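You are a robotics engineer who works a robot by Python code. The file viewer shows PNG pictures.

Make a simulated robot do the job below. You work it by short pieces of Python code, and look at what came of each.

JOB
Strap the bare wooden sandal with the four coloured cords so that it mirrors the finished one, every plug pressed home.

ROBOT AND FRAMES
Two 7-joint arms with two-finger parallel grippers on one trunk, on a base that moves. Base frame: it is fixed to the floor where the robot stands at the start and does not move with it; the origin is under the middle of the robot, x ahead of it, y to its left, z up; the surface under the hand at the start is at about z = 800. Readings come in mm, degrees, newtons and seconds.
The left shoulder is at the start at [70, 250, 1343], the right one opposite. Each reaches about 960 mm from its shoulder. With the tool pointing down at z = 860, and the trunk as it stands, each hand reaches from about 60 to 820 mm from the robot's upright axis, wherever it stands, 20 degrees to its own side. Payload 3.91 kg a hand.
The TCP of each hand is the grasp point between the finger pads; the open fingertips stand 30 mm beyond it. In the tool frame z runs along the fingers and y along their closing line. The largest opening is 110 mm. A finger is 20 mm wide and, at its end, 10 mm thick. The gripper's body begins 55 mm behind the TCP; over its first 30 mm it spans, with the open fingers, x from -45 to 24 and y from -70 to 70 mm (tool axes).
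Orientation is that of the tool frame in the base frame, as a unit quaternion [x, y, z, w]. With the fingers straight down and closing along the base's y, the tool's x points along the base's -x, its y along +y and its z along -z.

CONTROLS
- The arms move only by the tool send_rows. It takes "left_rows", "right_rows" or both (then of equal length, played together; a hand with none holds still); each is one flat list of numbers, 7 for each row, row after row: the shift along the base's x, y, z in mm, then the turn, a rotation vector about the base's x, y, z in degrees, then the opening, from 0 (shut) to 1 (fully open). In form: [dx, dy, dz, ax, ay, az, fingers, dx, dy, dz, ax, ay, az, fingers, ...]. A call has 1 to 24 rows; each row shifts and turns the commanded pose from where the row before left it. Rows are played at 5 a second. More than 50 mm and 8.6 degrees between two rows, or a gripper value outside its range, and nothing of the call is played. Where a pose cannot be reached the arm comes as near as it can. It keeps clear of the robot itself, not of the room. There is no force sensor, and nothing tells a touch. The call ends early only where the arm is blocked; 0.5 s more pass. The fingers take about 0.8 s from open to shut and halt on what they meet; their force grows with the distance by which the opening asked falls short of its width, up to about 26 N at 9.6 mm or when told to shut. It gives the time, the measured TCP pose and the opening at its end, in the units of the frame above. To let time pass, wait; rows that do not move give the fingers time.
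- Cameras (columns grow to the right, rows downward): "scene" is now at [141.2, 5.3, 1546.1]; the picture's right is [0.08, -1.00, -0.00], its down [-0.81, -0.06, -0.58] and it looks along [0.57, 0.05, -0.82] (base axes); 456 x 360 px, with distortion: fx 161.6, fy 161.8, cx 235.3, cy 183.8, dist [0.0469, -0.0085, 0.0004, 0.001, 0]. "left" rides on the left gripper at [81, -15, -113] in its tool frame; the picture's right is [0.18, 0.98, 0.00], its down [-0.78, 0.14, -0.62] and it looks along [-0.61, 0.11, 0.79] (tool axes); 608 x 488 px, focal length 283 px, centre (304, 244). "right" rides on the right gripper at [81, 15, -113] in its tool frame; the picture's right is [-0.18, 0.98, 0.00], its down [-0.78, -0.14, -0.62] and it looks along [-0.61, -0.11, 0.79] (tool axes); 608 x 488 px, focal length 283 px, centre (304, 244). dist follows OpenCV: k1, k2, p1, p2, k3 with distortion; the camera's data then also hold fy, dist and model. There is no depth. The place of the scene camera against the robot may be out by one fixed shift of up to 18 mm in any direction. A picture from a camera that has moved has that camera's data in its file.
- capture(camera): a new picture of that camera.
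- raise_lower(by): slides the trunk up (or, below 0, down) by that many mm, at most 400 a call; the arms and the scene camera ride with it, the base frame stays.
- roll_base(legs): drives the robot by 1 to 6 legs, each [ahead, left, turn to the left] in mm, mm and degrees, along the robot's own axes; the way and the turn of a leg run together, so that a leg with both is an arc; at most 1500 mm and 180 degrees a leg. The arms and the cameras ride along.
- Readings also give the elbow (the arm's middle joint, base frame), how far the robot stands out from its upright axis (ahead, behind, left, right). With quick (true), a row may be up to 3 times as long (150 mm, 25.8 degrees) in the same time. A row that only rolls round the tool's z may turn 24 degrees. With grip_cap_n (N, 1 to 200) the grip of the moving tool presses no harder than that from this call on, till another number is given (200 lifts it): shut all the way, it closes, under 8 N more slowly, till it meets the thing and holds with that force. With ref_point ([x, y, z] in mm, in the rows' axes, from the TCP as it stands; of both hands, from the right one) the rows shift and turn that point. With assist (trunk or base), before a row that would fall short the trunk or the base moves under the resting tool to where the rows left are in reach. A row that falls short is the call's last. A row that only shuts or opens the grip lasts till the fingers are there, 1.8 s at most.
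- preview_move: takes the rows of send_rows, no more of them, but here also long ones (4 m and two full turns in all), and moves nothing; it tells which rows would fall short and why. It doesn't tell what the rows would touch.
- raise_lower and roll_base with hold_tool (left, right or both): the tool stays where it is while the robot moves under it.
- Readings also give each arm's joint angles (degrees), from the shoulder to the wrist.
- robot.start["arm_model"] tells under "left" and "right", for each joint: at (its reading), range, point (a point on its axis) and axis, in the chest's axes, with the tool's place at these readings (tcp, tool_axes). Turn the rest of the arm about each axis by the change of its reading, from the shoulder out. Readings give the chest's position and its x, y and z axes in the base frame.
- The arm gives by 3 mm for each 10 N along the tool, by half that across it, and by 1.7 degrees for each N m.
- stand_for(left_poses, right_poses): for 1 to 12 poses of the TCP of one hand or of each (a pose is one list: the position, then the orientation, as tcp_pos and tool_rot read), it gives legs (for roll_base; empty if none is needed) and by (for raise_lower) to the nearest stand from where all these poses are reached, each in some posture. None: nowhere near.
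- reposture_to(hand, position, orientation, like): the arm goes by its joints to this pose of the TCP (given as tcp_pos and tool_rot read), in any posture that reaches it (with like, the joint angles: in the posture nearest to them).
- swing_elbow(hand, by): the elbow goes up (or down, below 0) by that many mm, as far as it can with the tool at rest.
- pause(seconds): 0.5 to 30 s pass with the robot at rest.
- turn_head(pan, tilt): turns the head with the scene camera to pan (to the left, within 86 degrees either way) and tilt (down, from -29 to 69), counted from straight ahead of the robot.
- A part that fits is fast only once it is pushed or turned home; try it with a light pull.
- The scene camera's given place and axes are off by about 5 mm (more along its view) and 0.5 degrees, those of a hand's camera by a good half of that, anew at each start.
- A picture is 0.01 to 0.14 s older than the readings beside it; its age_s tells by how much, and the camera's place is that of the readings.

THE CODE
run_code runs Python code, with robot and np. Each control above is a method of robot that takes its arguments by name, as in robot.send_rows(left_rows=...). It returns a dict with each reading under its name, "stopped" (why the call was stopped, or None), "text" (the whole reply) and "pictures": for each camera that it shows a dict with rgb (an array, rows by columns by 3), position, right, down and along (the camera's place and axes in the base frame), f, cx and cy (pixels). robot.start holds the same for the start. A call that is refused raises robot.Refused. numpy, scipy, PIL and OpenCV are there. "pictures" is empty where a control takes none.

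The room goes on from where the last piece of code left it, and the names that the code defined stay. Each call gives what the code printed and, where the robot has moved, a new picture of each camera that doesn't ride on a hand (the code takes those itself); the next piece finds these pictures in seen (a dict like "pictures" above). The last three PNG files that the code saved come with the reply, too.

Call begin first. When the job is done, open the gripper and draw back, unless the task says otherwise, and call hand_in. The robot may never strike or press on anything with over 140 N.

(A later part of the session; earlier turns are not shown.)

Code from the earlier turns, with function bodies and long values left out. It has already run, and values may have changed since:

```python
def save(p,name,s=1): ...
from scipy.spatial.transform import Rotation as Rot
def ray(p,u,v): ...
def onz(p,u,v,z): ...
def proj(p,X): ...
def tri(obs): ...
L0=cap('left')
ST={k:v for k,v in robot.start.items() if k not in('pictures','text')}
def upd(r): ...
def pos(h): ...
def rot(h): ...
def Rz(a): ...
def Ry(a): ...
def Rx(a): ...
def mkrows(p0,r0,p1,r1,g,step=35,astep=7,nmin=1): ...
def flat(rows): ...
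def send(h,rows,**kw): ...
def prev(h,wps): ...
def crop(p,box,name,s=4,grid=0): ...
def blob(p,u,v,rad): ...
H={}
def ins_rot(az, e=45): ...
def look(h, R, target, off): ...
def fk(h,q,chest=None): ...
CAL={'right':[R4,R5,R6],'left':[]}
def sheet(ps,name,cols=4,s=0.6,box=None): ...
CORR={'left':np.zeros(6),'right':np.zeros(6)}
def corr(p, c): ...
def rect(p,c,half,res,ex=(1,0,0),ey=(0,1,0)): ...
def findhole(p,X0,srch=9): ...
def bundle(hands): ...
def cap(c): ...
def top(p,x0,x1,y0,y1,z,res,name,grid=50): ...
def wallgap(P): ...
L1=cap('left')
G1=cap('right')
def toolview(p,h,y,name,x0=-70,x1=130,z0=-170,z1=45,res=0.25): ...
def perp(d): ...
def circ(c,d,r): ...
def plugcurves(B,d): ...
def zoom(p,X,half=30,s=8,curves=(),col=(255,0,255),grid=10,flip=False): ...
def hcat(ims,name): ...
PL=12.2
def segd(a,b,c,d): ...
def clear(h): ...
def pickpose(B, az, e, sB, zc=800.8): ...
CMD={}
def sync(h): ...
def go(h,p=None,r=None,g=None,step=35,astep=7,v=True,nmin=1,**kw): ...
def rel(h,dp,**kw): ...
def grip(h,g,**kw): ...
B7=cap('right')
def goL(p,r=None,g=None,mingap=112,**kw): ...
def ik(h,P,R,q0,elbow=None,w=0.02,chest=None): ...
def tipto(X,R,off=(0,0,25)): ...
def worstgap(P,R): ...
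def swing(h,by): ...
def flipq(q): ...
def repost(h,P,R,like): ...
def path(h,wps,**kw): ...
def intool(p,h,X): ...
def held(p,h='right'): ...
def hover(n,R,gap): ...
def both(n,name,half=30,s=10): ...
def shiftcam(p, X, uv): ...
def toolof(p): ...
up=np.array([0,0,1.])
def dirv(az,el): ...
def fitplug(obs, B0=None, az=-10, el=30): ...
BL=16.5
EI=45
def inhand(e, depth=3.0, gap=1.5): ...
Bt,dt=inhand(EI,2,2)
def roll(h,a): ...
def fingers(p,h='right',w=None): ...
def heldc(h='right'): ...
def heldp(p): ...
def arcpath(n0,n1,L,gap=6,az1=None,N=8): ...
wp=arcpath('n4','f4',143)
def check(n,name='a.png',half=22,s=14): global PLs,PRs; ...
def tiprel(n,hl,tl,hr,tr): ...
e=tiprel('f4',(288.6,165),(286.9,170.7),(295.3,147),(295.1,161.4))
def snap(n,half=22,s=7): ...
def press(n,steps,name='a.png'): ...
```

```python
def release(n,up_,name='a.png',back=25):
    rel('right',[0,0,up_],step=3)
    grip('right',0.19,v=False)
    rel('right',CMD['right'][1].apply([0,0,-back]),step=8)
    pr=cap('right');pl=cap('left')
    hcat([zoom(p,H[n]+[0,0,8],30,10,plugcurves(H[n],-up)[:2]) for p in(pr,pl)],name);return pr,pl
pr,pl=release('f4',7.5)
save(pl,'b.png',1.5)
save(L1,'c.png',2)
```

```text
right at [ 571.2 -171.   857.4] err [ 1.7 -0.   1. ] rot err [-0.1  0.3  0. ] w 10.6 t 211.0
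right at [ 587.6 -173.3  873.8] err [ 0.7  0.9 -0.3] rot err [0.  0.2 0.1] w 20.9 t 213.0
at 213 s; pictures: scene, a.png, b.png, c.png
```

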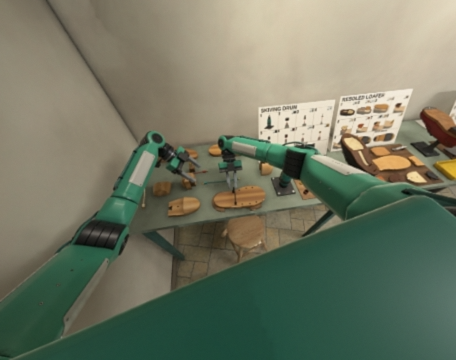

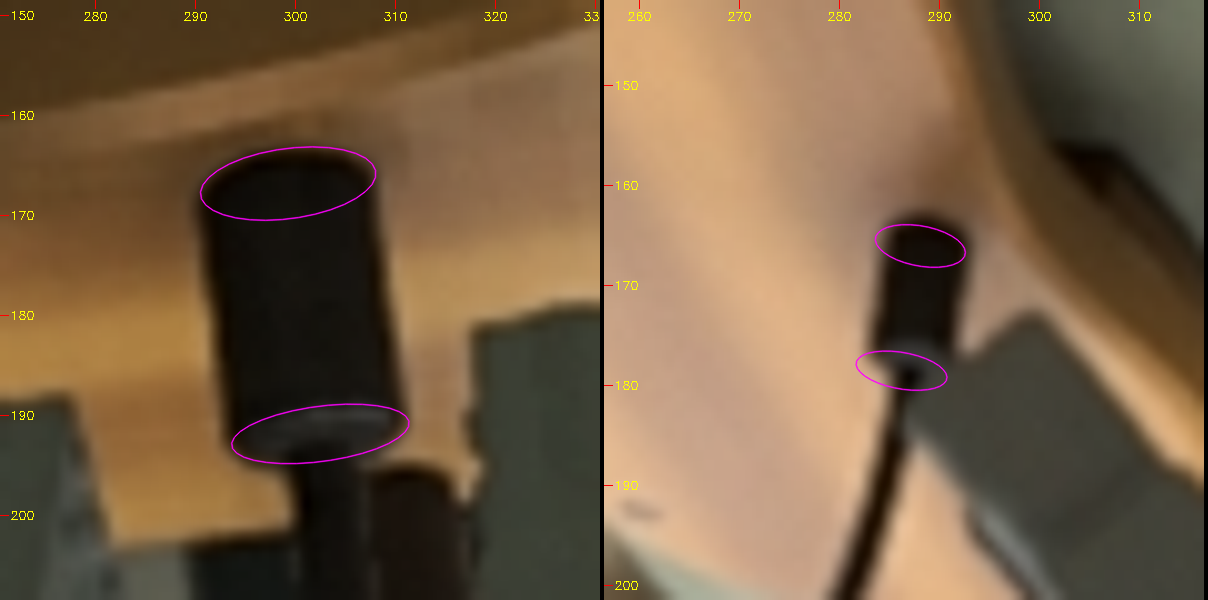

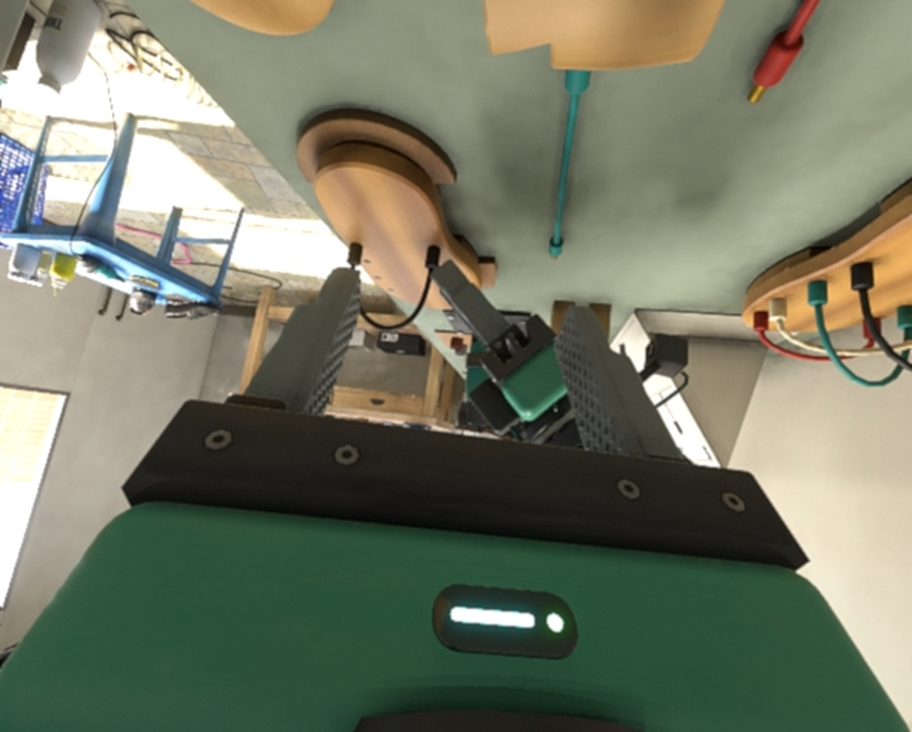

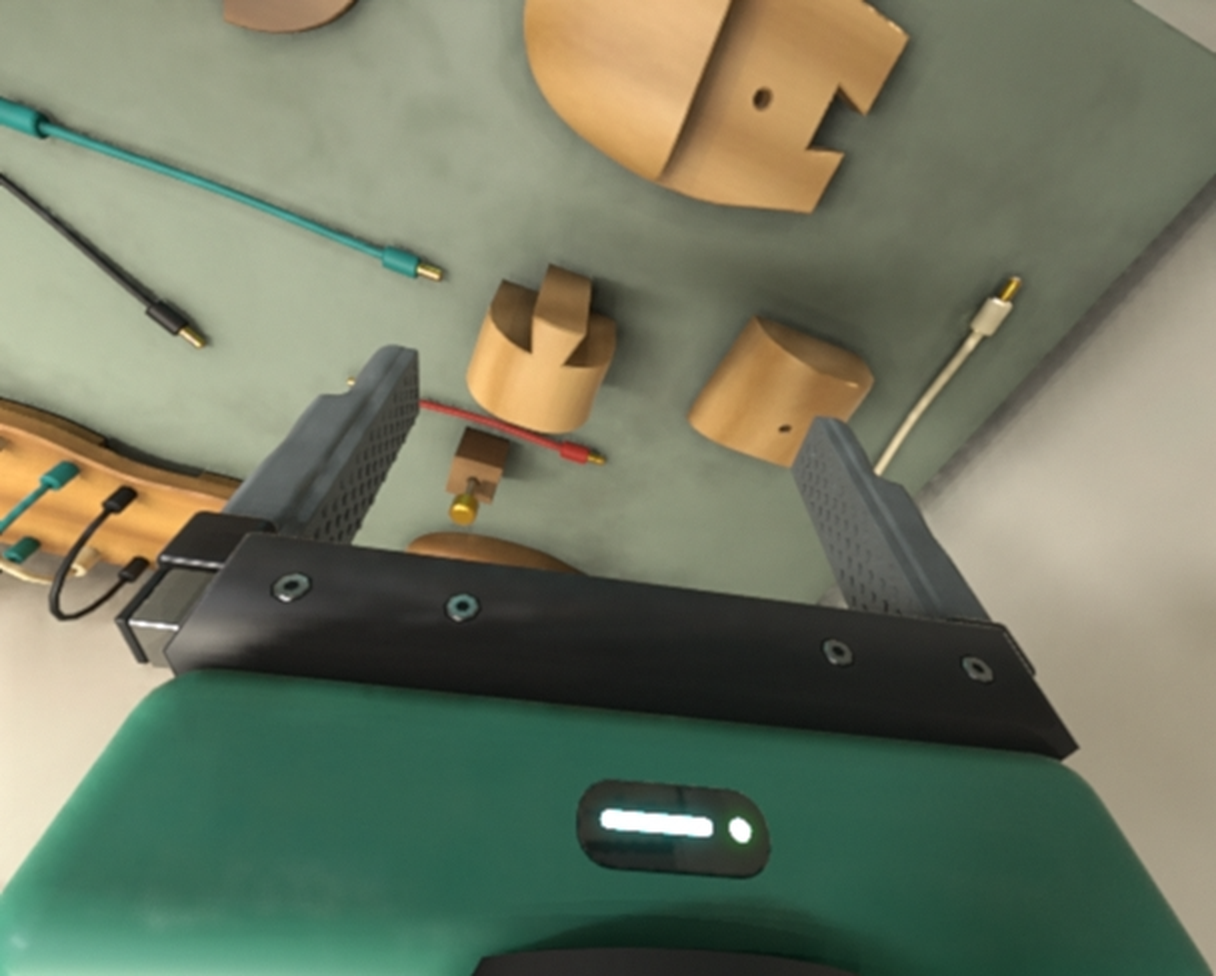

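```python
L0c=corr(L0,CORR['left']);L1c=corr(L1,CORR['left'])
print('white near tip',onz(L0c,415,93,805.6),onz(L1c,508,139,805.6),'T',onz(L0c,403,122.5,805.6),'far tip',onz(L0c,352,230,805.6))
print('edge',onz(L0c,529,0,800),onz(L0c,338.5,291.5,800))
path('right',[([620,-185,920],CMD['right'][1]),([650,-290,1020],ins_rot(-30,85))])
def goL(p,r=None,g=None,keep=140,mingap=108,maxstep=120,**kw):
    p0,r0=CMD['left'];p=np.array(p,float);r=r0 if r is None else r
    rv=(r*r0.inv()).as_rotvec(degrees=True)
    w0=p0+r0.apply([0,0,-190]);w1=p+r.apply([0,0,-190])
    L=max(np.linalg.norm(p-p0),np.linalg.norm(w1-w0),np.linalg.norm(rv)*2.5,1e-6);s=0
    while s<1-1e-9:
        if wallgap(ST['left_elbow'])<keep: swing('left',-40)
        g0=wallgap(ST['left_elbow'])
        s=min(1,s+np.clip((g0-105)*0.55,6,maxstep)/L)
        res=go('left',p0+(p-p0)*s,Rot.from_rotvec(rv*s,degrees=True)*r0,g,v=(s>=1),**kw)
        g1=wallgap(ST['left_elbow'])
        if res['stopped'] or 'short' in res['text']: raise RuntimeError('left stopped')
        if g1<mingap and g1<g0-1: raise RuntimeError(('elbow near wall',ST['left_elbow'],g1))
    print('  L elbow',ST['left_elbow'],'gap',round(g1),ST['left_joint angles'],ST['stands out'])
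    return True
goL([650,-20,970],ins_rot(110,80),g=0.3)
goL([660,0,960],ins_rot(185,65))
swing('left',-80)
```

```text
white near tip [628.1 272.7 805.6] [625.  274.1 805.6] T [658.2 271.9 805.6] far tip [810.  257.7 805.6]
edge [539.4 344.4 800. ] [944.9 273.6 800. ]
right at [ 647.9 -288.8 1021.1] err [-2.1  1.2  1.1] rot err [-0.1  0.4  0.1] w 20.9 t 216.5
   {'elbow': array([ 353., -506., 1220.]), 'wrist': array([ 659., -297., 1213.]), 'drill_fore': 243, 'drill_hand': 205, 'wall': 901, 'q': [66.0, 42.5, -71.0, 82.8, 77.1, -92.0, -112.7]}
  swing left [359.1, 215.8, 1061.4] 189 [43.9, -3.8, -19.0, 55.7, 52.8, -103.4, -91.9] [-0.8  0.6  0.2]
left at [650.3 -18.  969.3] err [ 0.3  2.  -0.7] rot err [-0.   0.4  0.3] w 32.8 t 220.5
  L elbow [331.9, 190.4, 1040.0] gap 219 [38.6, -7.3, -27.4, 74.4, 19.1, -103.8, -37.0] [747.0, 290.0, 314.0, 591.0]
left at [659.8   2.9 959.4] err [-0.2  2.9 -0.6] rot err [-0.  -0.5  0.4] w 32.8 t 224.2
  L elbow [274.8, 171.3, 1000.9] gap 248 [28.9, -9.9, -27.2, 83.9, -9.1, -92.4, 32.7] [748.0, 290.0, 317.0, 590.0]
  swing left [274.8, 171.3, 1000.9] 248 [28.8, -9.9, -27.2, 83.9, -9.1, -92.4, 32.5] [-1.4  1.6 -0.3]
at 225 s; pictures: scene
```

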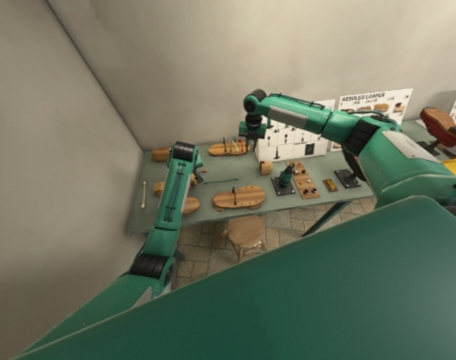

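```python
c9=corr(CAL['left'][9],CORR['left'])
hcat([zoom(c9,(56,209),28,8),zoom(B7,(38,326),28,8),zoom(G1,(506,20),28,8)],'a.png')
goL([640,120,960],ins_rot(187,62))
W1=cap('left');save(W1,'b.png',2)
```

```text
left at [640.2 122.  960.7] err [0.2 2.  0.7] rot err [ 0.1 -0.1  0. ] w 32.8 t 226.6
  L elbow [239.1, 245.4, 974.8] gap 181 [22.1, 0.3, -21.1, 97.4, -5.0, -92.9, 27.0] [747.0, 290.0, 313.0, 590.0]
at 227 s; pictures: scene, a.png, b.png
```

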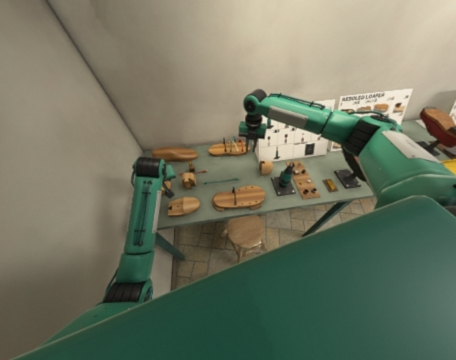

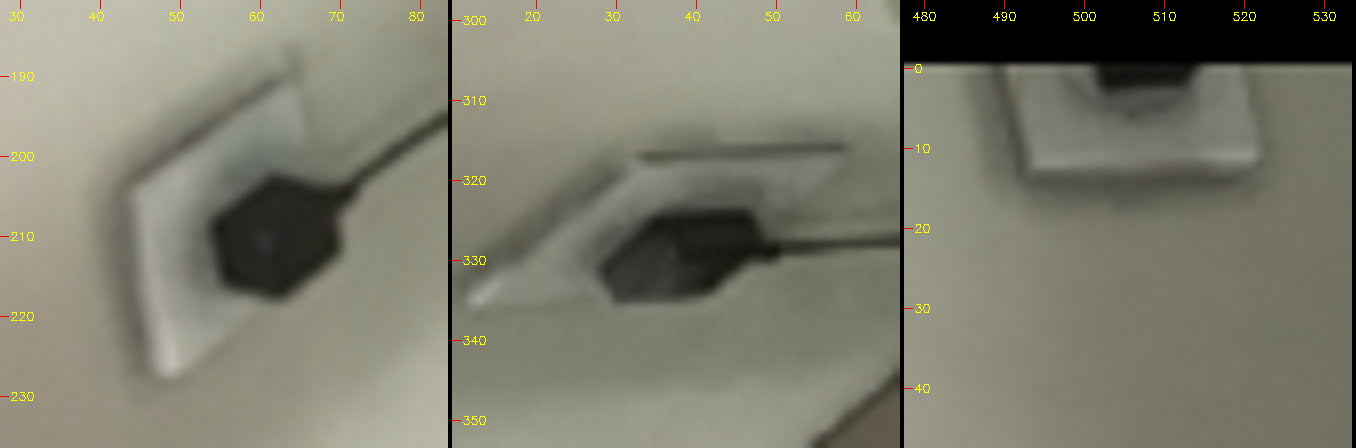

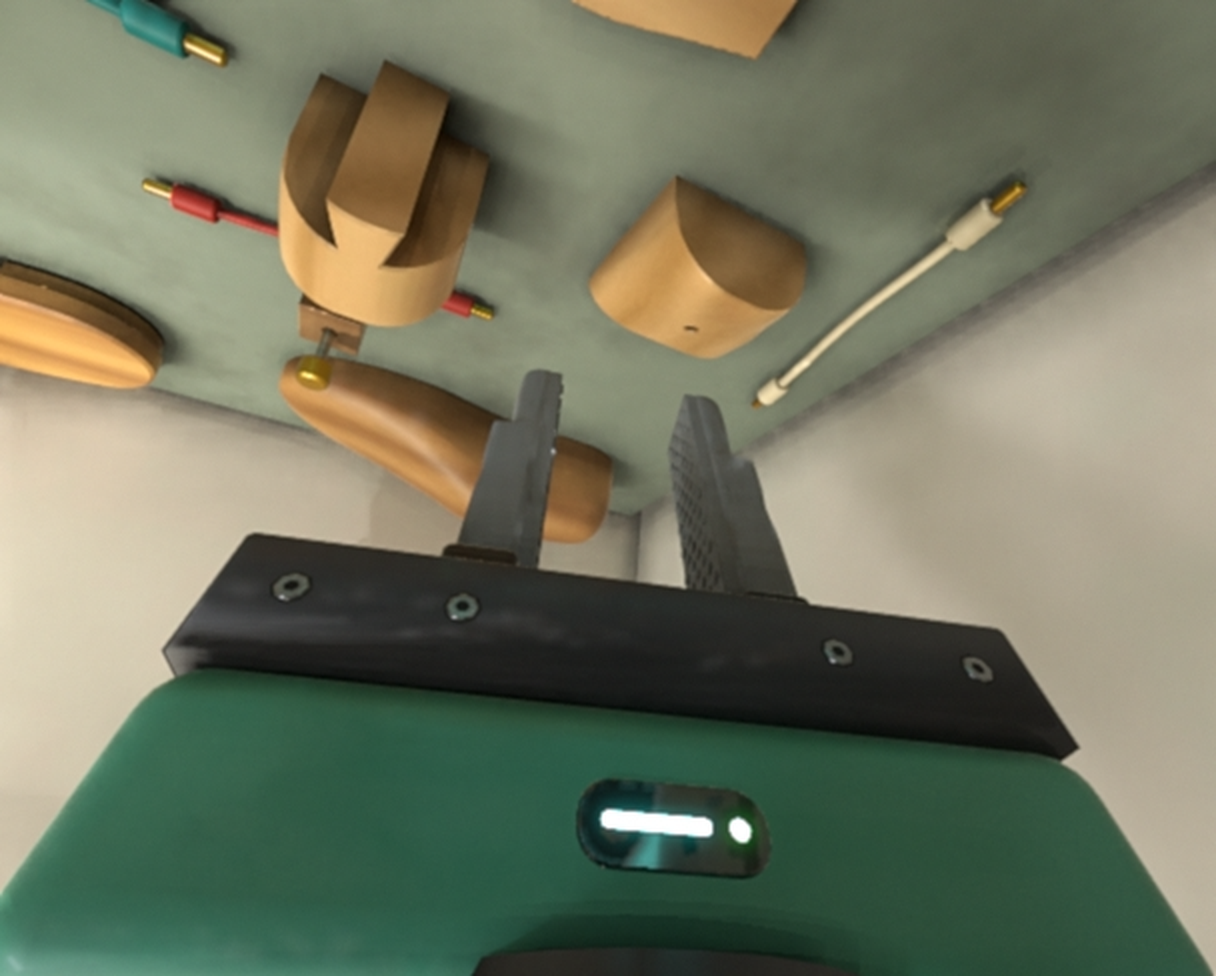

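```python
for o in([(c9,44.8,204),(B7,33,317.5),(G1,493.5,12)],[(c9,48.3,227),(B7,12,335),(G1,521,11)]):
    X,e=tri(o);print(X,e,'gap by formula',wallgap(X))
tipw=onz(W1,511,94.5,805.6);Tw=onz(W1,477,120,805.6);print(tipw,Tw,np.degrees(np.arctan2(*(tipw-Tw)[1::-1])))
print('edge',onz(W1,608,80,800),onz(W1,400,207,800))
BODY=np.array([[x,y,z] for x in(-45,24) for y in(-70,70) for z in(-55,-112)]+[[x,y,z] for x in(-10,10) for y in(-28,28) for z in(30,-50)]+[[100,0,-115],[100,-32,-115],[85,0,-105]],float)
for az in(180,187,195):
    for roll_ in(0,7):
        R=Rot.from_rotvec(dirv(az,0)*np.radians(-roll_))*ins_rot(az,62)
        P=np.array([648,272.5,801])-R.apply([10,0,30])
        W=P+R.apply(BODY);print(az,roll_,P,'min gap',min(wallgap(w) for w in W),'wrist',P+R.apply([0,0,-190]))
```

```text
[ 63.  451.7 348.1] [array([-0.6,  0.2]), array([0.3, 0.2]), array([-0.1, -0.2])] gap by formula 9.258170679362589
[-14.9 464.4 352.1] [array([ 0.3, -0. ]), array([-0.3, -0. ]), array([-0.1,  0. ])] gap by formula 10.54014750345055
[628.5 274.3 805.6] [657.  269.6 805.6] 170.67458463825136
edge [598.6 333.6 800. ] [813.4 294.7 800. ]
180 0 [642.7 272.5 832.2] min gap 11.573546001459636 wrist [553.5 272.5 999.9]
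180 7 [642.7 268.7 832. ] min gap 24.183418017175825 wrist [553.5 248.3 998.5]
187 0 [642.8 271.9 832.2] min gap 12.571234473771954 wrist [554.2 261.  999.9]
187 7 [643.2 268.1 832. ] min gap 24.810498187524594 wrist [557.2 236.9 998.5]
195 0 [642.9 271.1 832.2] min gap 14.977008439349433 wrist [556.8 248.1 999.9]
195 7 [643.9 267.5 832. ] min gap 26.569747979414423 wrist [563.  224.6 998.5]
at 227 s; pictures: none, as the robot has not moved
```

```python
Rw=Rot.from_rotvec(dirv(178,0)*np.radians(-7.5))*ins_rot(178,70)
Pw=np.array([645,271.5,802.7])-Rw.apply([10,0,30])
print(Pw,min(wallgap(w) for w in Pw+Rw.apply(BODY)))
goL([635,200,930],Rw,g=0.22)
goL(Pw+[0,-4,60],Rw)
goL(Pw+[0,0,22],Rw)
W2=cap('left');save(W2,'a.png',2)
Bw_=tipw+(Tw-tipw)*PL/(PL+BL)
hcat([zoom(W2,Bw_,40,10,plugcurves(Bw_,tipw-Tw))],'b.png')
```

```text
[644.  267.4 834. ] 24.344914645838607
  swing left [228.9, 263.4, 972.1] 165 [21.2, 2.5, -14.8, 95.9, -3.1, -95.7, 12.6] [-0.5  1.7 -1.3]
left at [635.5 201.9 931. ] err [0.5 1.9 1. ] rot err [-0.1 -0.2 -0.1] w 24.4 t 229.7
  L elbow [233.4, 277.1, 968.7] gap 151 [21.3, 4.4, -14.5, 95.3, -1.6, -96.2, 9.8] [747.0, 290.0, 338.0, 590.0]
  swing left [221.3, 245.9, 969.2] 184 [19.3, -0.2, -3.9, 92.8, -6.4, -91.7, -0.7] [0.6 2.1 0.2]
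left at [645.  267.  895.2] err [1.  3.6 1.2] rot err [-0.2 -0.3  0. ] w 24.4 t 232.7
  L elbow [222.1, 261.4, 967.8] gap 168 [19.1, 1.7, -2.4, 90.9, -4.6, -89.4, -1.9] [747.0, 290.0, 317.0, 590.0]
left at [643.9 269.5 856.5] err [-0.1  2.1  0.5] rot err [-0.2 -0.2  0. ] w 24.4 t 233.7
  L elbow [208.8, 262.8, 962.8] gap 169 [17.6, 1.9, -2.3, 86.8, -4.5, -83.8, -1.5] [747.0, 290.0, 321.0, 590.0]
at 234 s; pictures: scene, a.png, b.png
```

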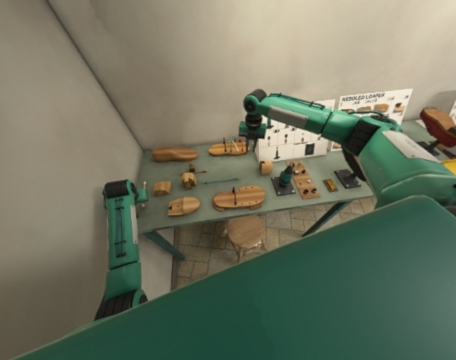

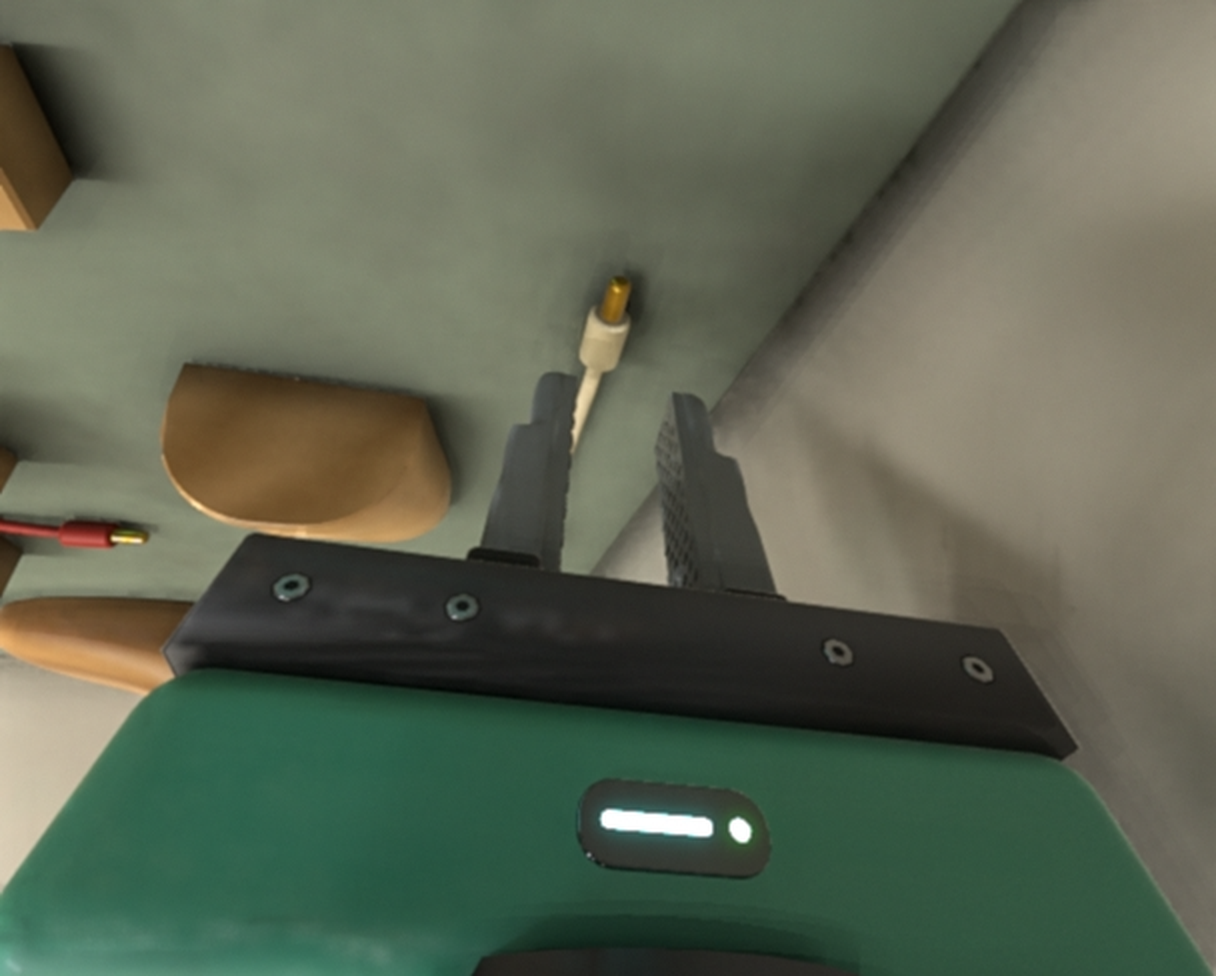

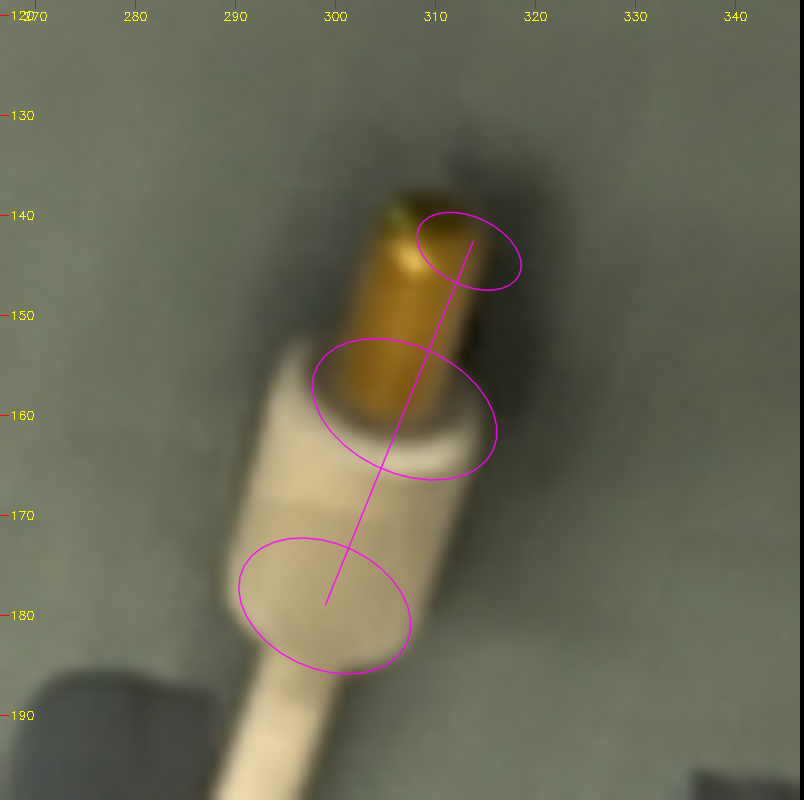

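```python
Bw_=onz(W2,305,158,805.6);Tw=onz(W2,298.3,178.5,805.6);print(Bw_,Tw,toolof(W2)[0]-CMD['left'][0])
Pw2=np.array([Bw_[0]+3.5,(Bw_[1]+Tw[1])/2-2,802.7])-Rw.apply([10,0,30]);print(Pw2)
goL(Pw2+[0,0,5],Rw,g=0.19,step=8)
go('left',Pw2,Rw,step=3)
grip('left',0)
W3=cap('left')
goL(Pw2+[0,-6,60],Rw,step=20)
W4=cap('left')
sheet([W3,W4],'a.png',2,2,(180,100,480,330))
```

```text
[639.7 270.9 805.6] [656.5 269.1 805.6] [0.2 2.9 0.1]
[642.2 263.9 834. ]
left at [642.7 266.  839.5] err [0.5 2.1 0.5] rot err [-0.1 -0.1  0. ] w 20.6 t 234.6
  L elbow [203.3, 256.8, 961.9] gap 176 [17.0, 1.7, -2.6, 85.0, -4.9, -81.5, -1.0] [747.0, 290.0, 317.0, 590.0]
left at [642.  267.7 834. ] err [-0.2  3.8 -0. ] rot err [-0.1 -0.2  0. ] w 20.6 t 235.3
left at [642.  267.5 834.4] err [-0.2  3.6  0.4] rot err [-0.1 -0.1  0. ] w 10.5 t 235.9
left at [642.  260.3 894.5] err [-0.2  2.4  0.5] rot err [-0.1 -0.1  0. ] w 10.5 t 238.3
  L elbow [219.1, 258.4, 969.2] gap 172 [18.9, 1.4, -2.9, 91.0, -5.1, -89.5, -1.4] [747.0, 290.0, 312.0, 590.0]
at 238 s; pictures: scene, a.png
```

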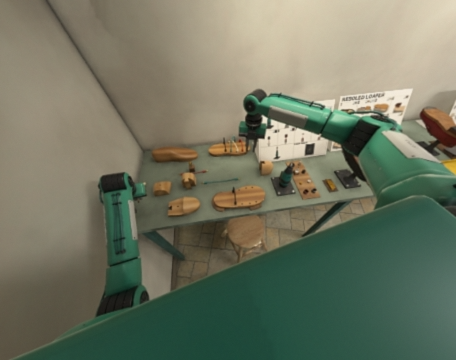

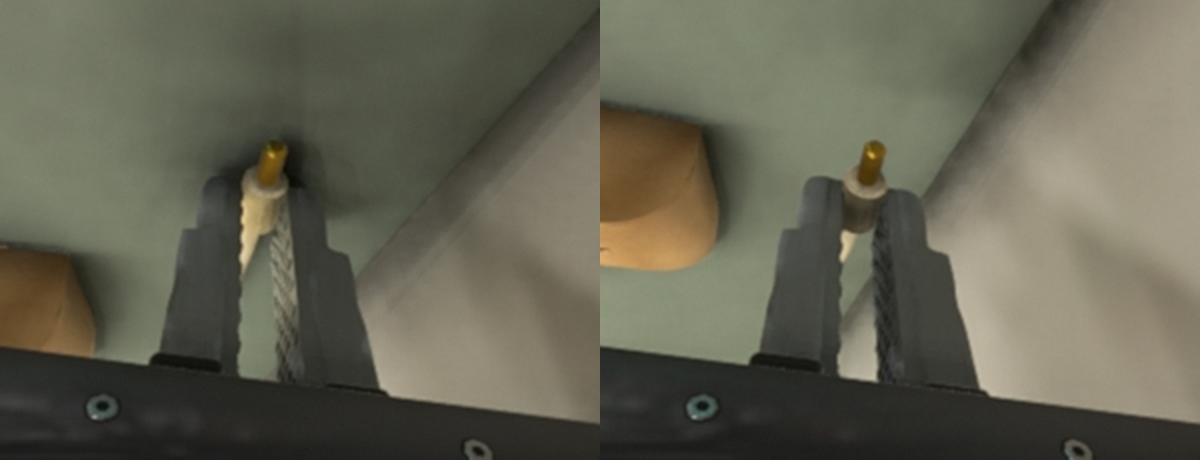

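```python
goL([635,235,1000],Rot.from_rotvec(dirv(178,0)*np.radians(-5))*ins_rot(178,58))
goL([600,60,1010],ins_rot(170,58))
path('right',[([680,-310,1040],ins_rot(-70,60))])
goL([560,-60,1010],ins_rot(150,60))
path('right',[([680,-250,980],ins_rot(-90,50))])
go('right',g=0.8)
W5=cap('left');W6=cap('right');save(W5,'a.png',1.5);save(W6,'b.png',1.5)
```

```text
left at [636.4 237.4 999.6] err [ 1.4  2.4 -0.4] rot err [-0.3 -0.2  0. ] w 10.5 t 240.6
  L elbow [215.7, 246.1, 965.8] gap 185 [18.5, -0.1, -3.2, 106.7, -3.8, -92.7, -1.3] [747.0, 290.0, 308.0, 590.0]
left at [ 601.1   64.4 1009.8] err [ 1.1  4.4 -0.2] rot err [-0.1  0.1  0.1] w 10.5 t 244.0
  L elbow [205.2, 181.2, 965.0] gap 250 [17.2, -9.1, -18.5, 107.6, -7.7, -94.8, 6.7] [747.0, 290.0, 316.0, 590.0]
right at [ 679.8 -310.7 1040.6] err [-0.2 -0.7  0.6] rot err [0.3 0.2 0.1] w 20.9 t 246.4
   {'elbow': array([ 351., -502., 1205.]), 'wrist': array([ 707., -401., 1208.]), 'drill_fore': 231, 'drill_hand': 216, 'wall': 897, 'q': [63.0, 41.4, -60.2, 65.8, 97.5, -91.9, -90.3]}
left at [ 560.6  -57.5 1009.5] err [ 0.6  2.5 -0.5] rot err [-0.2  0.2  0. ] w 10.5 t 248.6
  L elbow [227.5, 188.9, 974.5] gap 239 [21.3, -7.4, -34.4, 104.3, 3.2, -95.7, 7.5] [768.0, 290.0, 314.0, 585.0]
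right at [ 679.7 -250.1  980.3] err [-0.3 -0.1  0.3] rot err [-0.1  0.4  0.2] w 20.9 t 249.9
   {'elbow': array([ 329., -496., 1159.]), 'wrist': array([ 677., -371., 1131.]), 'drill_fore': 168, 'drill_hand': 223, 'wall': 895, 'q': [53.1, 40.2, -56.9, 70.2, 100.2, -73.6, -74.2]}
right at [ 679.4 -249.8  980.6] err [-0.6  0.2  0.6] rot err [ 0.   0.2 -0. ] w 87.7 t 251.3
at 251 s; pictures: scene, a.png, b.png
```

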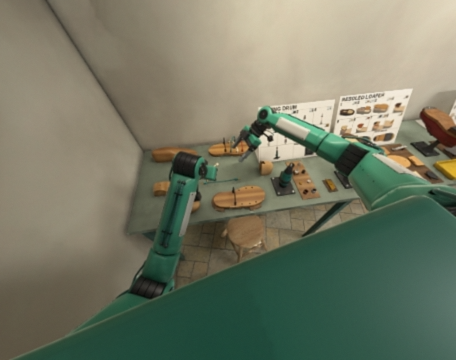

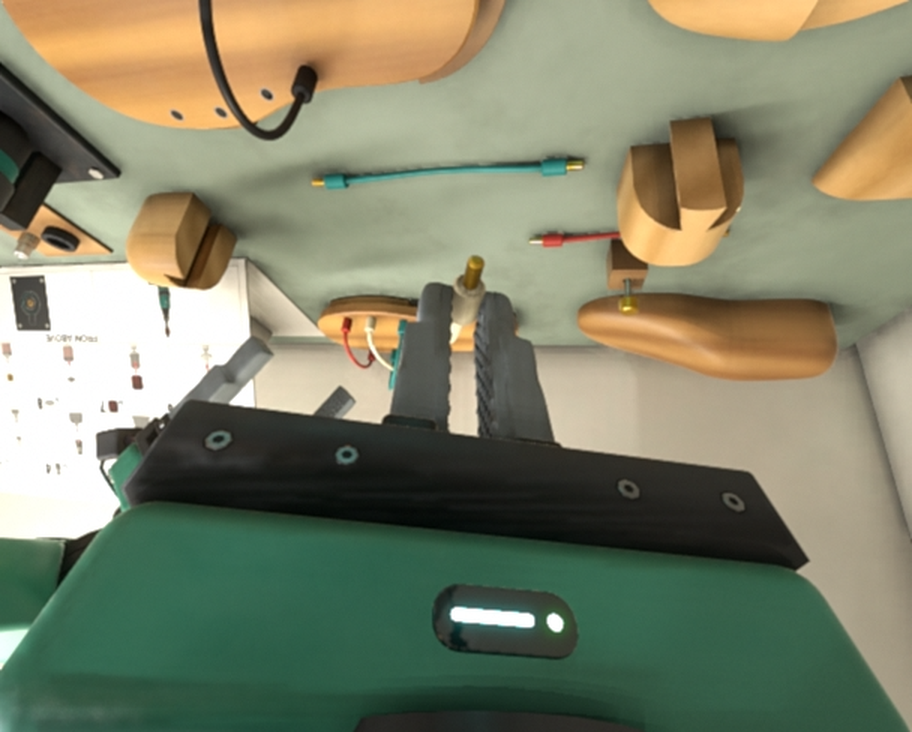

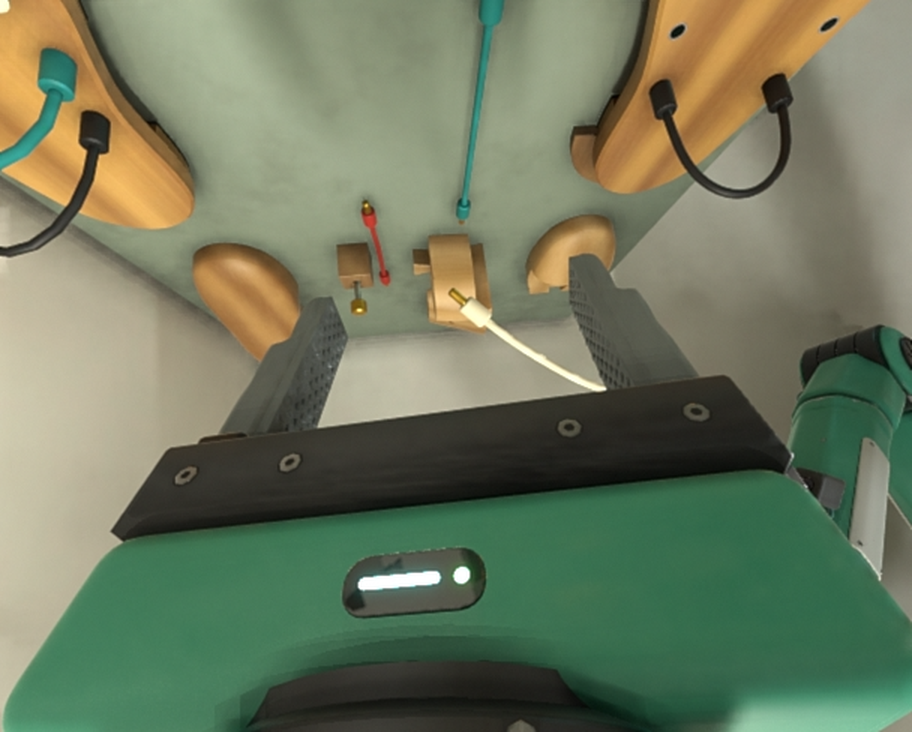

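```python
def onplane(p,uv,X0,n):
    o,d=ray(p,*uv);return o+d*((np.array(X0)-o)@n)/(d@n)
P1=CMD['left'][0]+CMD['left'][1].apply([5,0,30])+[0,2.5,0];nn=dirv(57,0)
tip=onplane(W6,(301.5,194.5),P1,nn);T=onplane(W6,(325,213),P1,nn);d=(tip-T)/np.linalg.norm(tip-T);print(tip,T,d*100,np.linalg.norm(tip-T))
el=np.degrees(np.arcsin(d[2]));Bt,dt=inhand(EI,2,2)
Rg=ins_rot(-33,EI+90+el);Pg=T+BL*d-Rg.apply(Bt);print(el,Pg)
path('right',[([690,-220,1030],ins_rot(-60,75)),(Pg+Rg.apply([0,0,-45]),Rg)])
go('right',g=0.36)
W7=cap('right');save(W7,'b.png',1.5)
hcat([zoom(W6,T+BL*d,22,14,grid=5),zoom(W7,T+BL*d-5*d,31,10,grid=5)],'a.png')
```

```text
[ 685.5 -138.3  918.3] [ 666.5 -126.   935.5] [ 66.7 -43.3 -60.6] 28.457533983042065
-37.311686915093006 [ 665.5 -125.4  956.7]
right at [ 659.6 -121.4 1003.5] err [-0.9  0.7  2.2] rot err [-0.2  0.1 -0.1] w 87.7 t 254.6
   {'elbow': array([ 418., -406., 1218.]), 'wrist': array([ 634., -106., 1194.]), 'drill_fore': 259, 'drill_hand': 350, 'wall': 790, 'q': [70.4, 25.7, -82.3, 83.7, 64.6, -87.3, -89.4]}
right at [ 660.4 -122.7 1001.9] err [-0.1 -0.6  0.6] rot err [-0.2  0.1 -0.1] w 39.8 t 255.1
at 255 s; pictures: scene, b.png, a.png
```

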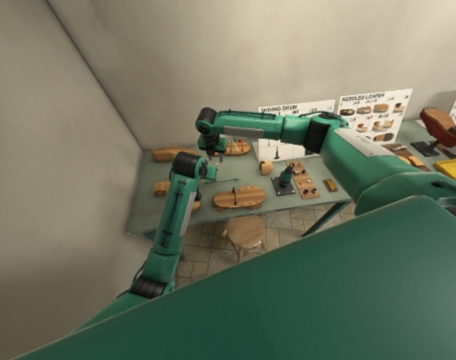

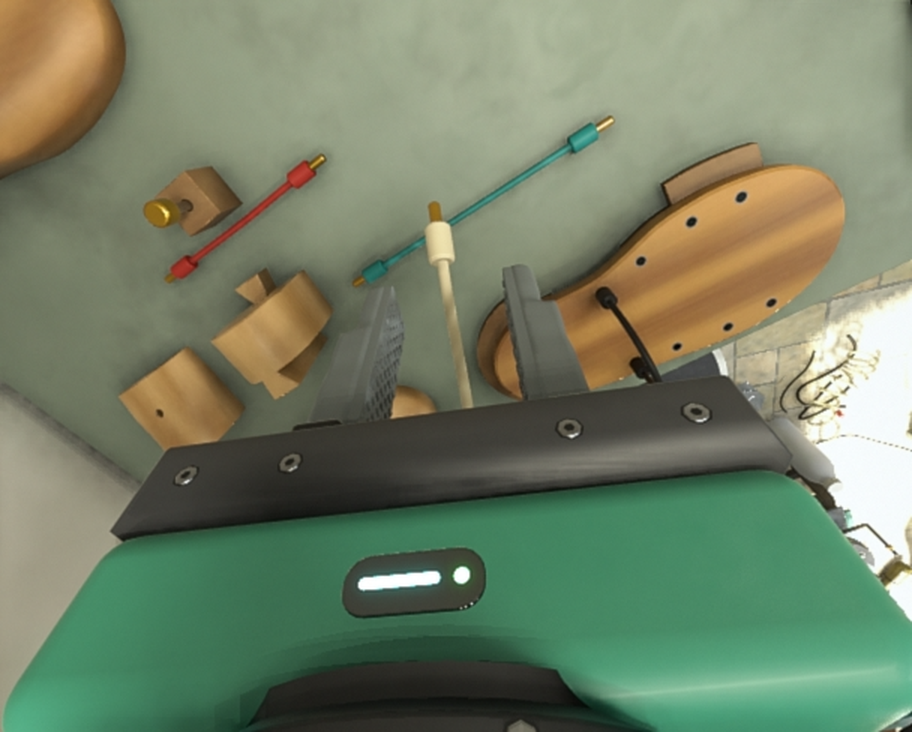

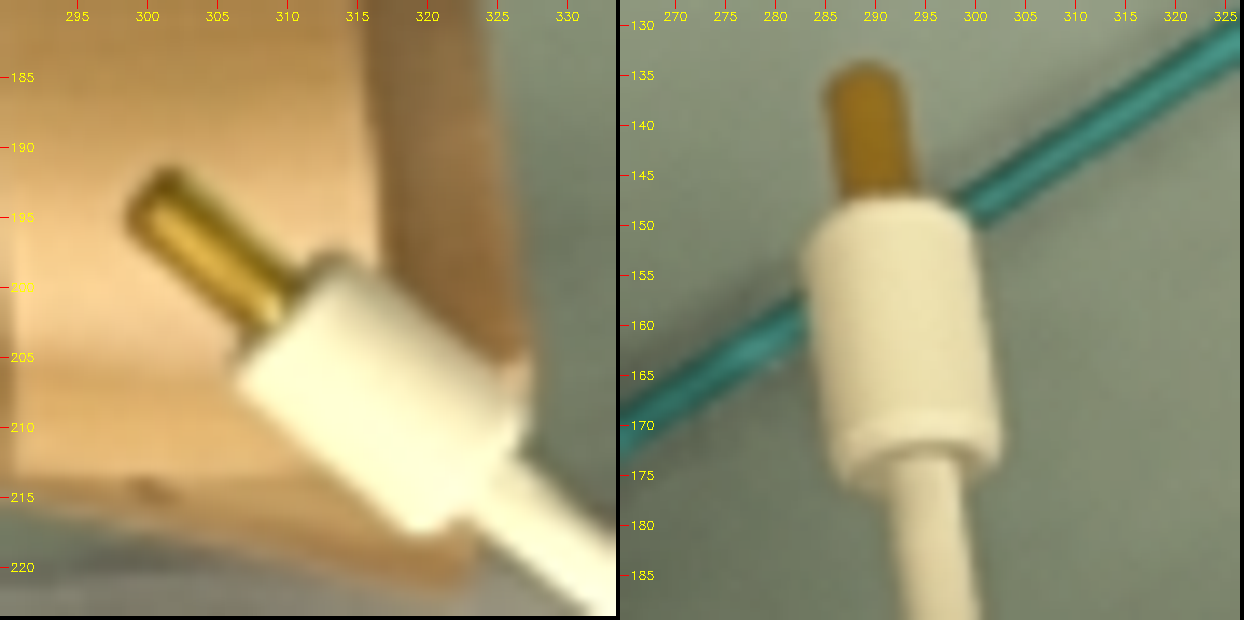

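```python
Bf,azf,elf=fitplug([(W6,(323.5,213),(310,201.8),(300.2,193.3)),(W7,(294.3,173.5),(291,150.2),(288.8,135))],az=-33,el=-37)
YO=np.array([0,0.8,0])
def heldp(p): P,R=toolof(p);return plugcurves(P+R.apply(Bt+YO),R.apply(dt))
def airgrasp(Bf,azf,elf,name='a.png'):
    Rg=ins_rot(azf,EI+90+elf);Pg=Bf-Rg.apply(Bt+YO)
    path('right',[(Pg+Rg.apply([0,0,-25]),Rg)],step=15)
    go('right',Pg,Rg,step=8)
    p0=cap('right')
    grip('right',0.16,v=False);grip('right',0)
    p=cap('right')
    hcat([zoom(q,(298,188),32,9,heldp(q)) for q in(p0,p)],name)
airgrasp(Bf,azf,elf)
```

```text
B [ 679.3 -131.6  924.1] az,el [-32.2 -39.4] res [-0.7 -0.3 -0.4  0.  -0.6  0.3  0.1 -0.2  0.3  1.   0.3  0.2]
right at [ 665.6 -123.8  983.3] err [-1.  -1.2  2.6] rot err [-0.1  0.   0.1] w 39.8 t 256.0
   {'elbow': array([ 417., -401., 1209.]), 'wrist': array([ 646., -111., 1175.]), 'drill_fore': 250, 'drill_hand': 351, 'wall': 785, 'q': [69.0, 24.9, -82.0, 80.1, 65.7, -85.4, -92.9]}
right at [ 668.4 -122.8  957.5] err [-0.2  1.1  1.7] rot err [-0.2  0.1  0.1] w 39.8 t 257.1
right at [ 668.7 -124.   956.2] err [ 0.1 -0.1  0.4] rot err [0.1 0.1 0.1] w 10.4 t 258.3
at 258 s; pictures: scene, a.png
```

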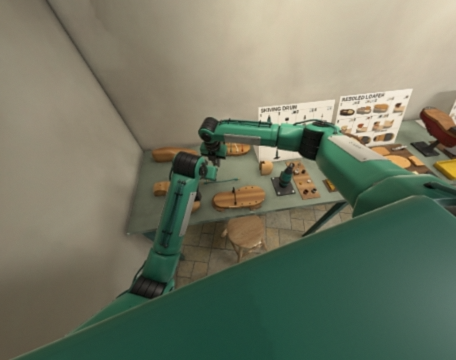

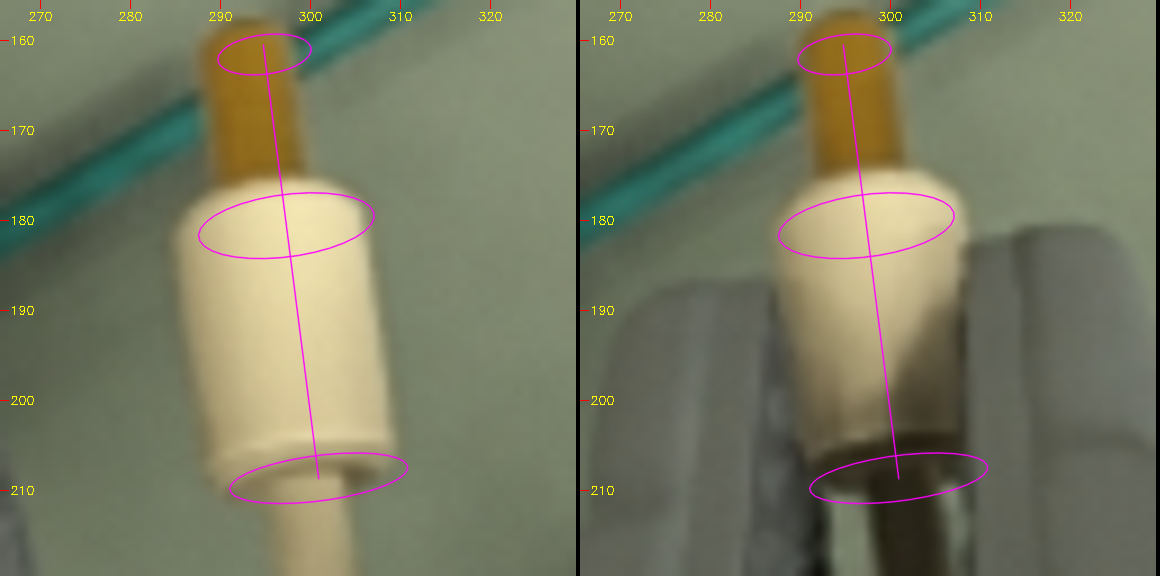

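```python
Bt=Bt+1.4*dt
grip('left',0.35)
goL(CMD['left'][0]+[-20,50,40],ins_rot(150,62))
path('right',[([660,-180,1030],ins_rot(-33,95)),([560,-250,1040],ins_rot(-90,90)),([500,-250,1030],ins_rot(-150,85)),([470,-220,1000],ins_rot(-200,70))])
goL([620,-10,990],ins_rot(100,70),g=0.7)
LO=(np.array([630,-55,925.]),ins_rot(45,52))
goL(*LO)
R=ins_rot(156,EI)
def hover(n,R,gap): return H[n]+[0,0,gap+PL]-R.apply(Bt+YO)
path('right',[(hover('n3',R,50),R)])
path('right',[(hover('n3',R,6),R)],step=12)
check('n3');save(PLs,'b.png',1.5)
```

```text
left at [ 560.3  -56.5 1010. ] err [0.3 3.5 0. ] rot err [-0.3  0.2 -0.1] w 38.4 t 258.9
left at [ 540.    -6.1 1050. ] err [0.  3.9 0. ] rot err [-0.1 -0.1  0.1] w 38.4 t 259.8
  L elbow [233.8, 209.0, 976.6] gap 218 [21.9, -4.7, -31.0, 113.1, 6.4, -105.8, 5.8] [744.0, 290.0, 313.0, 474.0]
right at [ 470.2 -219.  1001.6] err [0.2 1.  1.6] rot err [ 0.2  0.2 -0.2] w 10.4 t 267.6
   {'elbow': array([ 270., -540., 1149.]), 'wrist': array([ 405., -197., 1182.]), 'drill_fore': 268, 'drill_hand': 227, 'wall': 948, 'q': [44.9, 49.0, -66.9, 128.0, 39.8, -96.8, 88.9]}
left at [619.8  -8.1 988. ] err [-0.2  1.9 -2. ] rot err [-0.6  0.1  0.3] w 76.4 t 272.0
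  L elbow [325.9, 252.7, 1027.2] gap 159 [36.6, 1.9, -32.0, 85.7, 36.4, -100.0, -39.6] [676.0, 290.0, 324.0, 620.0]
left at [630.2 -51.8 923.3] err [ 0.2  3.2 -1.7] rot err [ 0.   0.4 -0. ] w 76.4 t 278.2
  L elbow [381.0, 203.0, 1090.9] gap 198 [49.2, -5.1, -36.1, 45.9, 60.6, -100.6, -102.4] [777.0, 290.0, 313.0, 621.0]
right at [ 460.2 -178.7  924.2] err [-1.4  1.3  1.6] rot err [0.1 0.  0. ] w 10.4 t 279.5
   {'elbow': array([ 266., -488., 1082.]), 'wrist': array([ 333., -124., 1060.]), 'drill_fore': 255, 'drill_hand': 267, 'wall': 898, 'q': [37.4, 39.3, -83.1, 123.1, -2.4, -100.1, 102.1]}
right at [ 459.2 -181.   879.1] err [-2.4 -1.   0.5] rot err [-0.  -0.1  0.1] w 10.4 t 280.8
   {'elbow': array([ 253., -481., 1074.]), 'wrist': array([ 332., -124., 1016.]), 'drill_fore': 259, 'drill_hand': 268, 'wall': 894, 'q': [34.1, 38.3, -84.5, 116.8, -6.1, -94.5, 104.2]}
hole px [281.7 202.6] [293.8 147.4] tip px [281.2 207.2] [294.5 158.1] model tip [-0.3 -0.7  6. ] [-1.8  0.5  7.4]
at 281 s; pictures: scene, a.png, b.png
```

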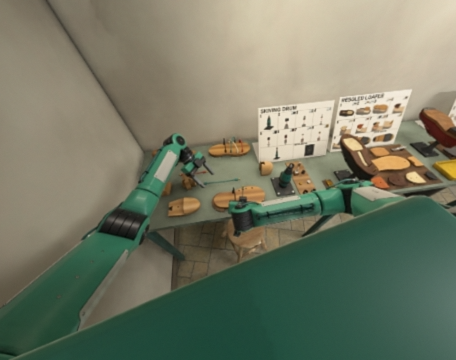

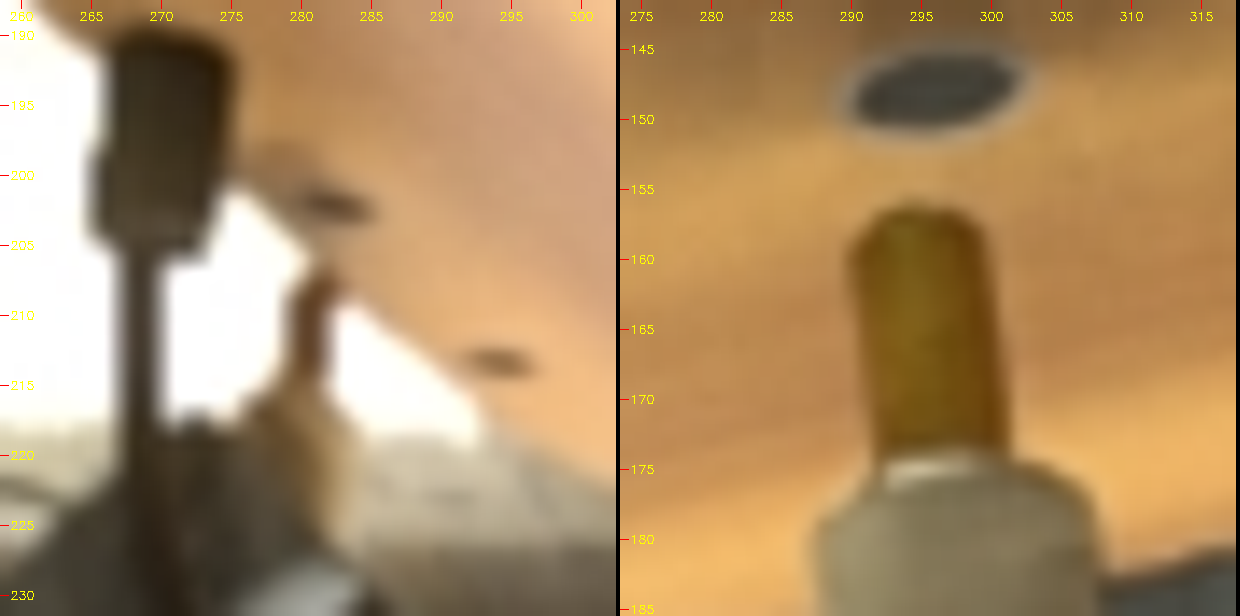

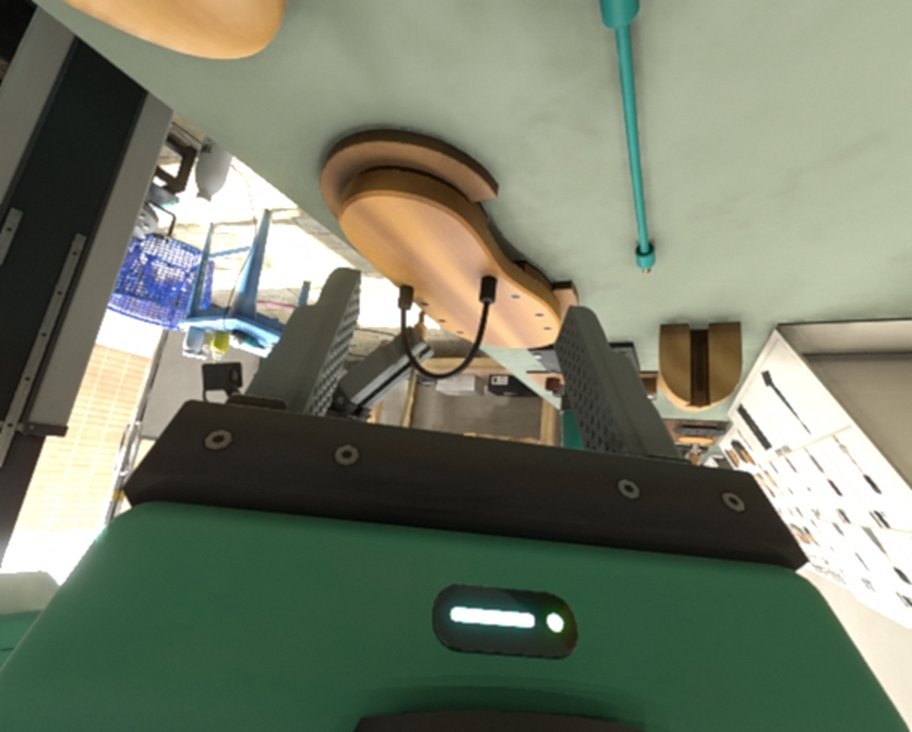

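```python
e=tiprel('n3',(282.4,202.2),(281.1,207.6),(295.9,148),(294.5,158))
rel('right',[-e[0],-e[1],-(e[2]-2)],step=2)
press('n3',[0,-5,-4,-4])
```

```text
tip-hole [-1.76 -0.86  6.61] [array([-0. , -0.1]), array([-0.1,  0.2])]
right at [ 462.5 -179.1  874.3] err [-0.9  0.1  0.3] rot err [-0.1  0.1  0.1] w 10.4 t 283.1
dz 0 B-hole [-0.7  0.6 13.8] give [-2.1  0.4  0.3] [-1.   0.3  0.3] w 10.4
dz -5 B-hole [0.  0.5 9.9] give [-1.4  0.4  1.3] [-0.2 -0.   1.7] w 10.5
dz -4 B-hole [-0.2  0.6  6.3] give [-1.6  0.5  1.7] [-1.7  0.1  2.3] w 10.5
dz -4 B-hole [ 0.3 -0.6  3.4] give [-1.3 -0.6  2.7] [-1.4  0.7  3.9] w 10.5
at 286 s; pictures: scene, a.png
```

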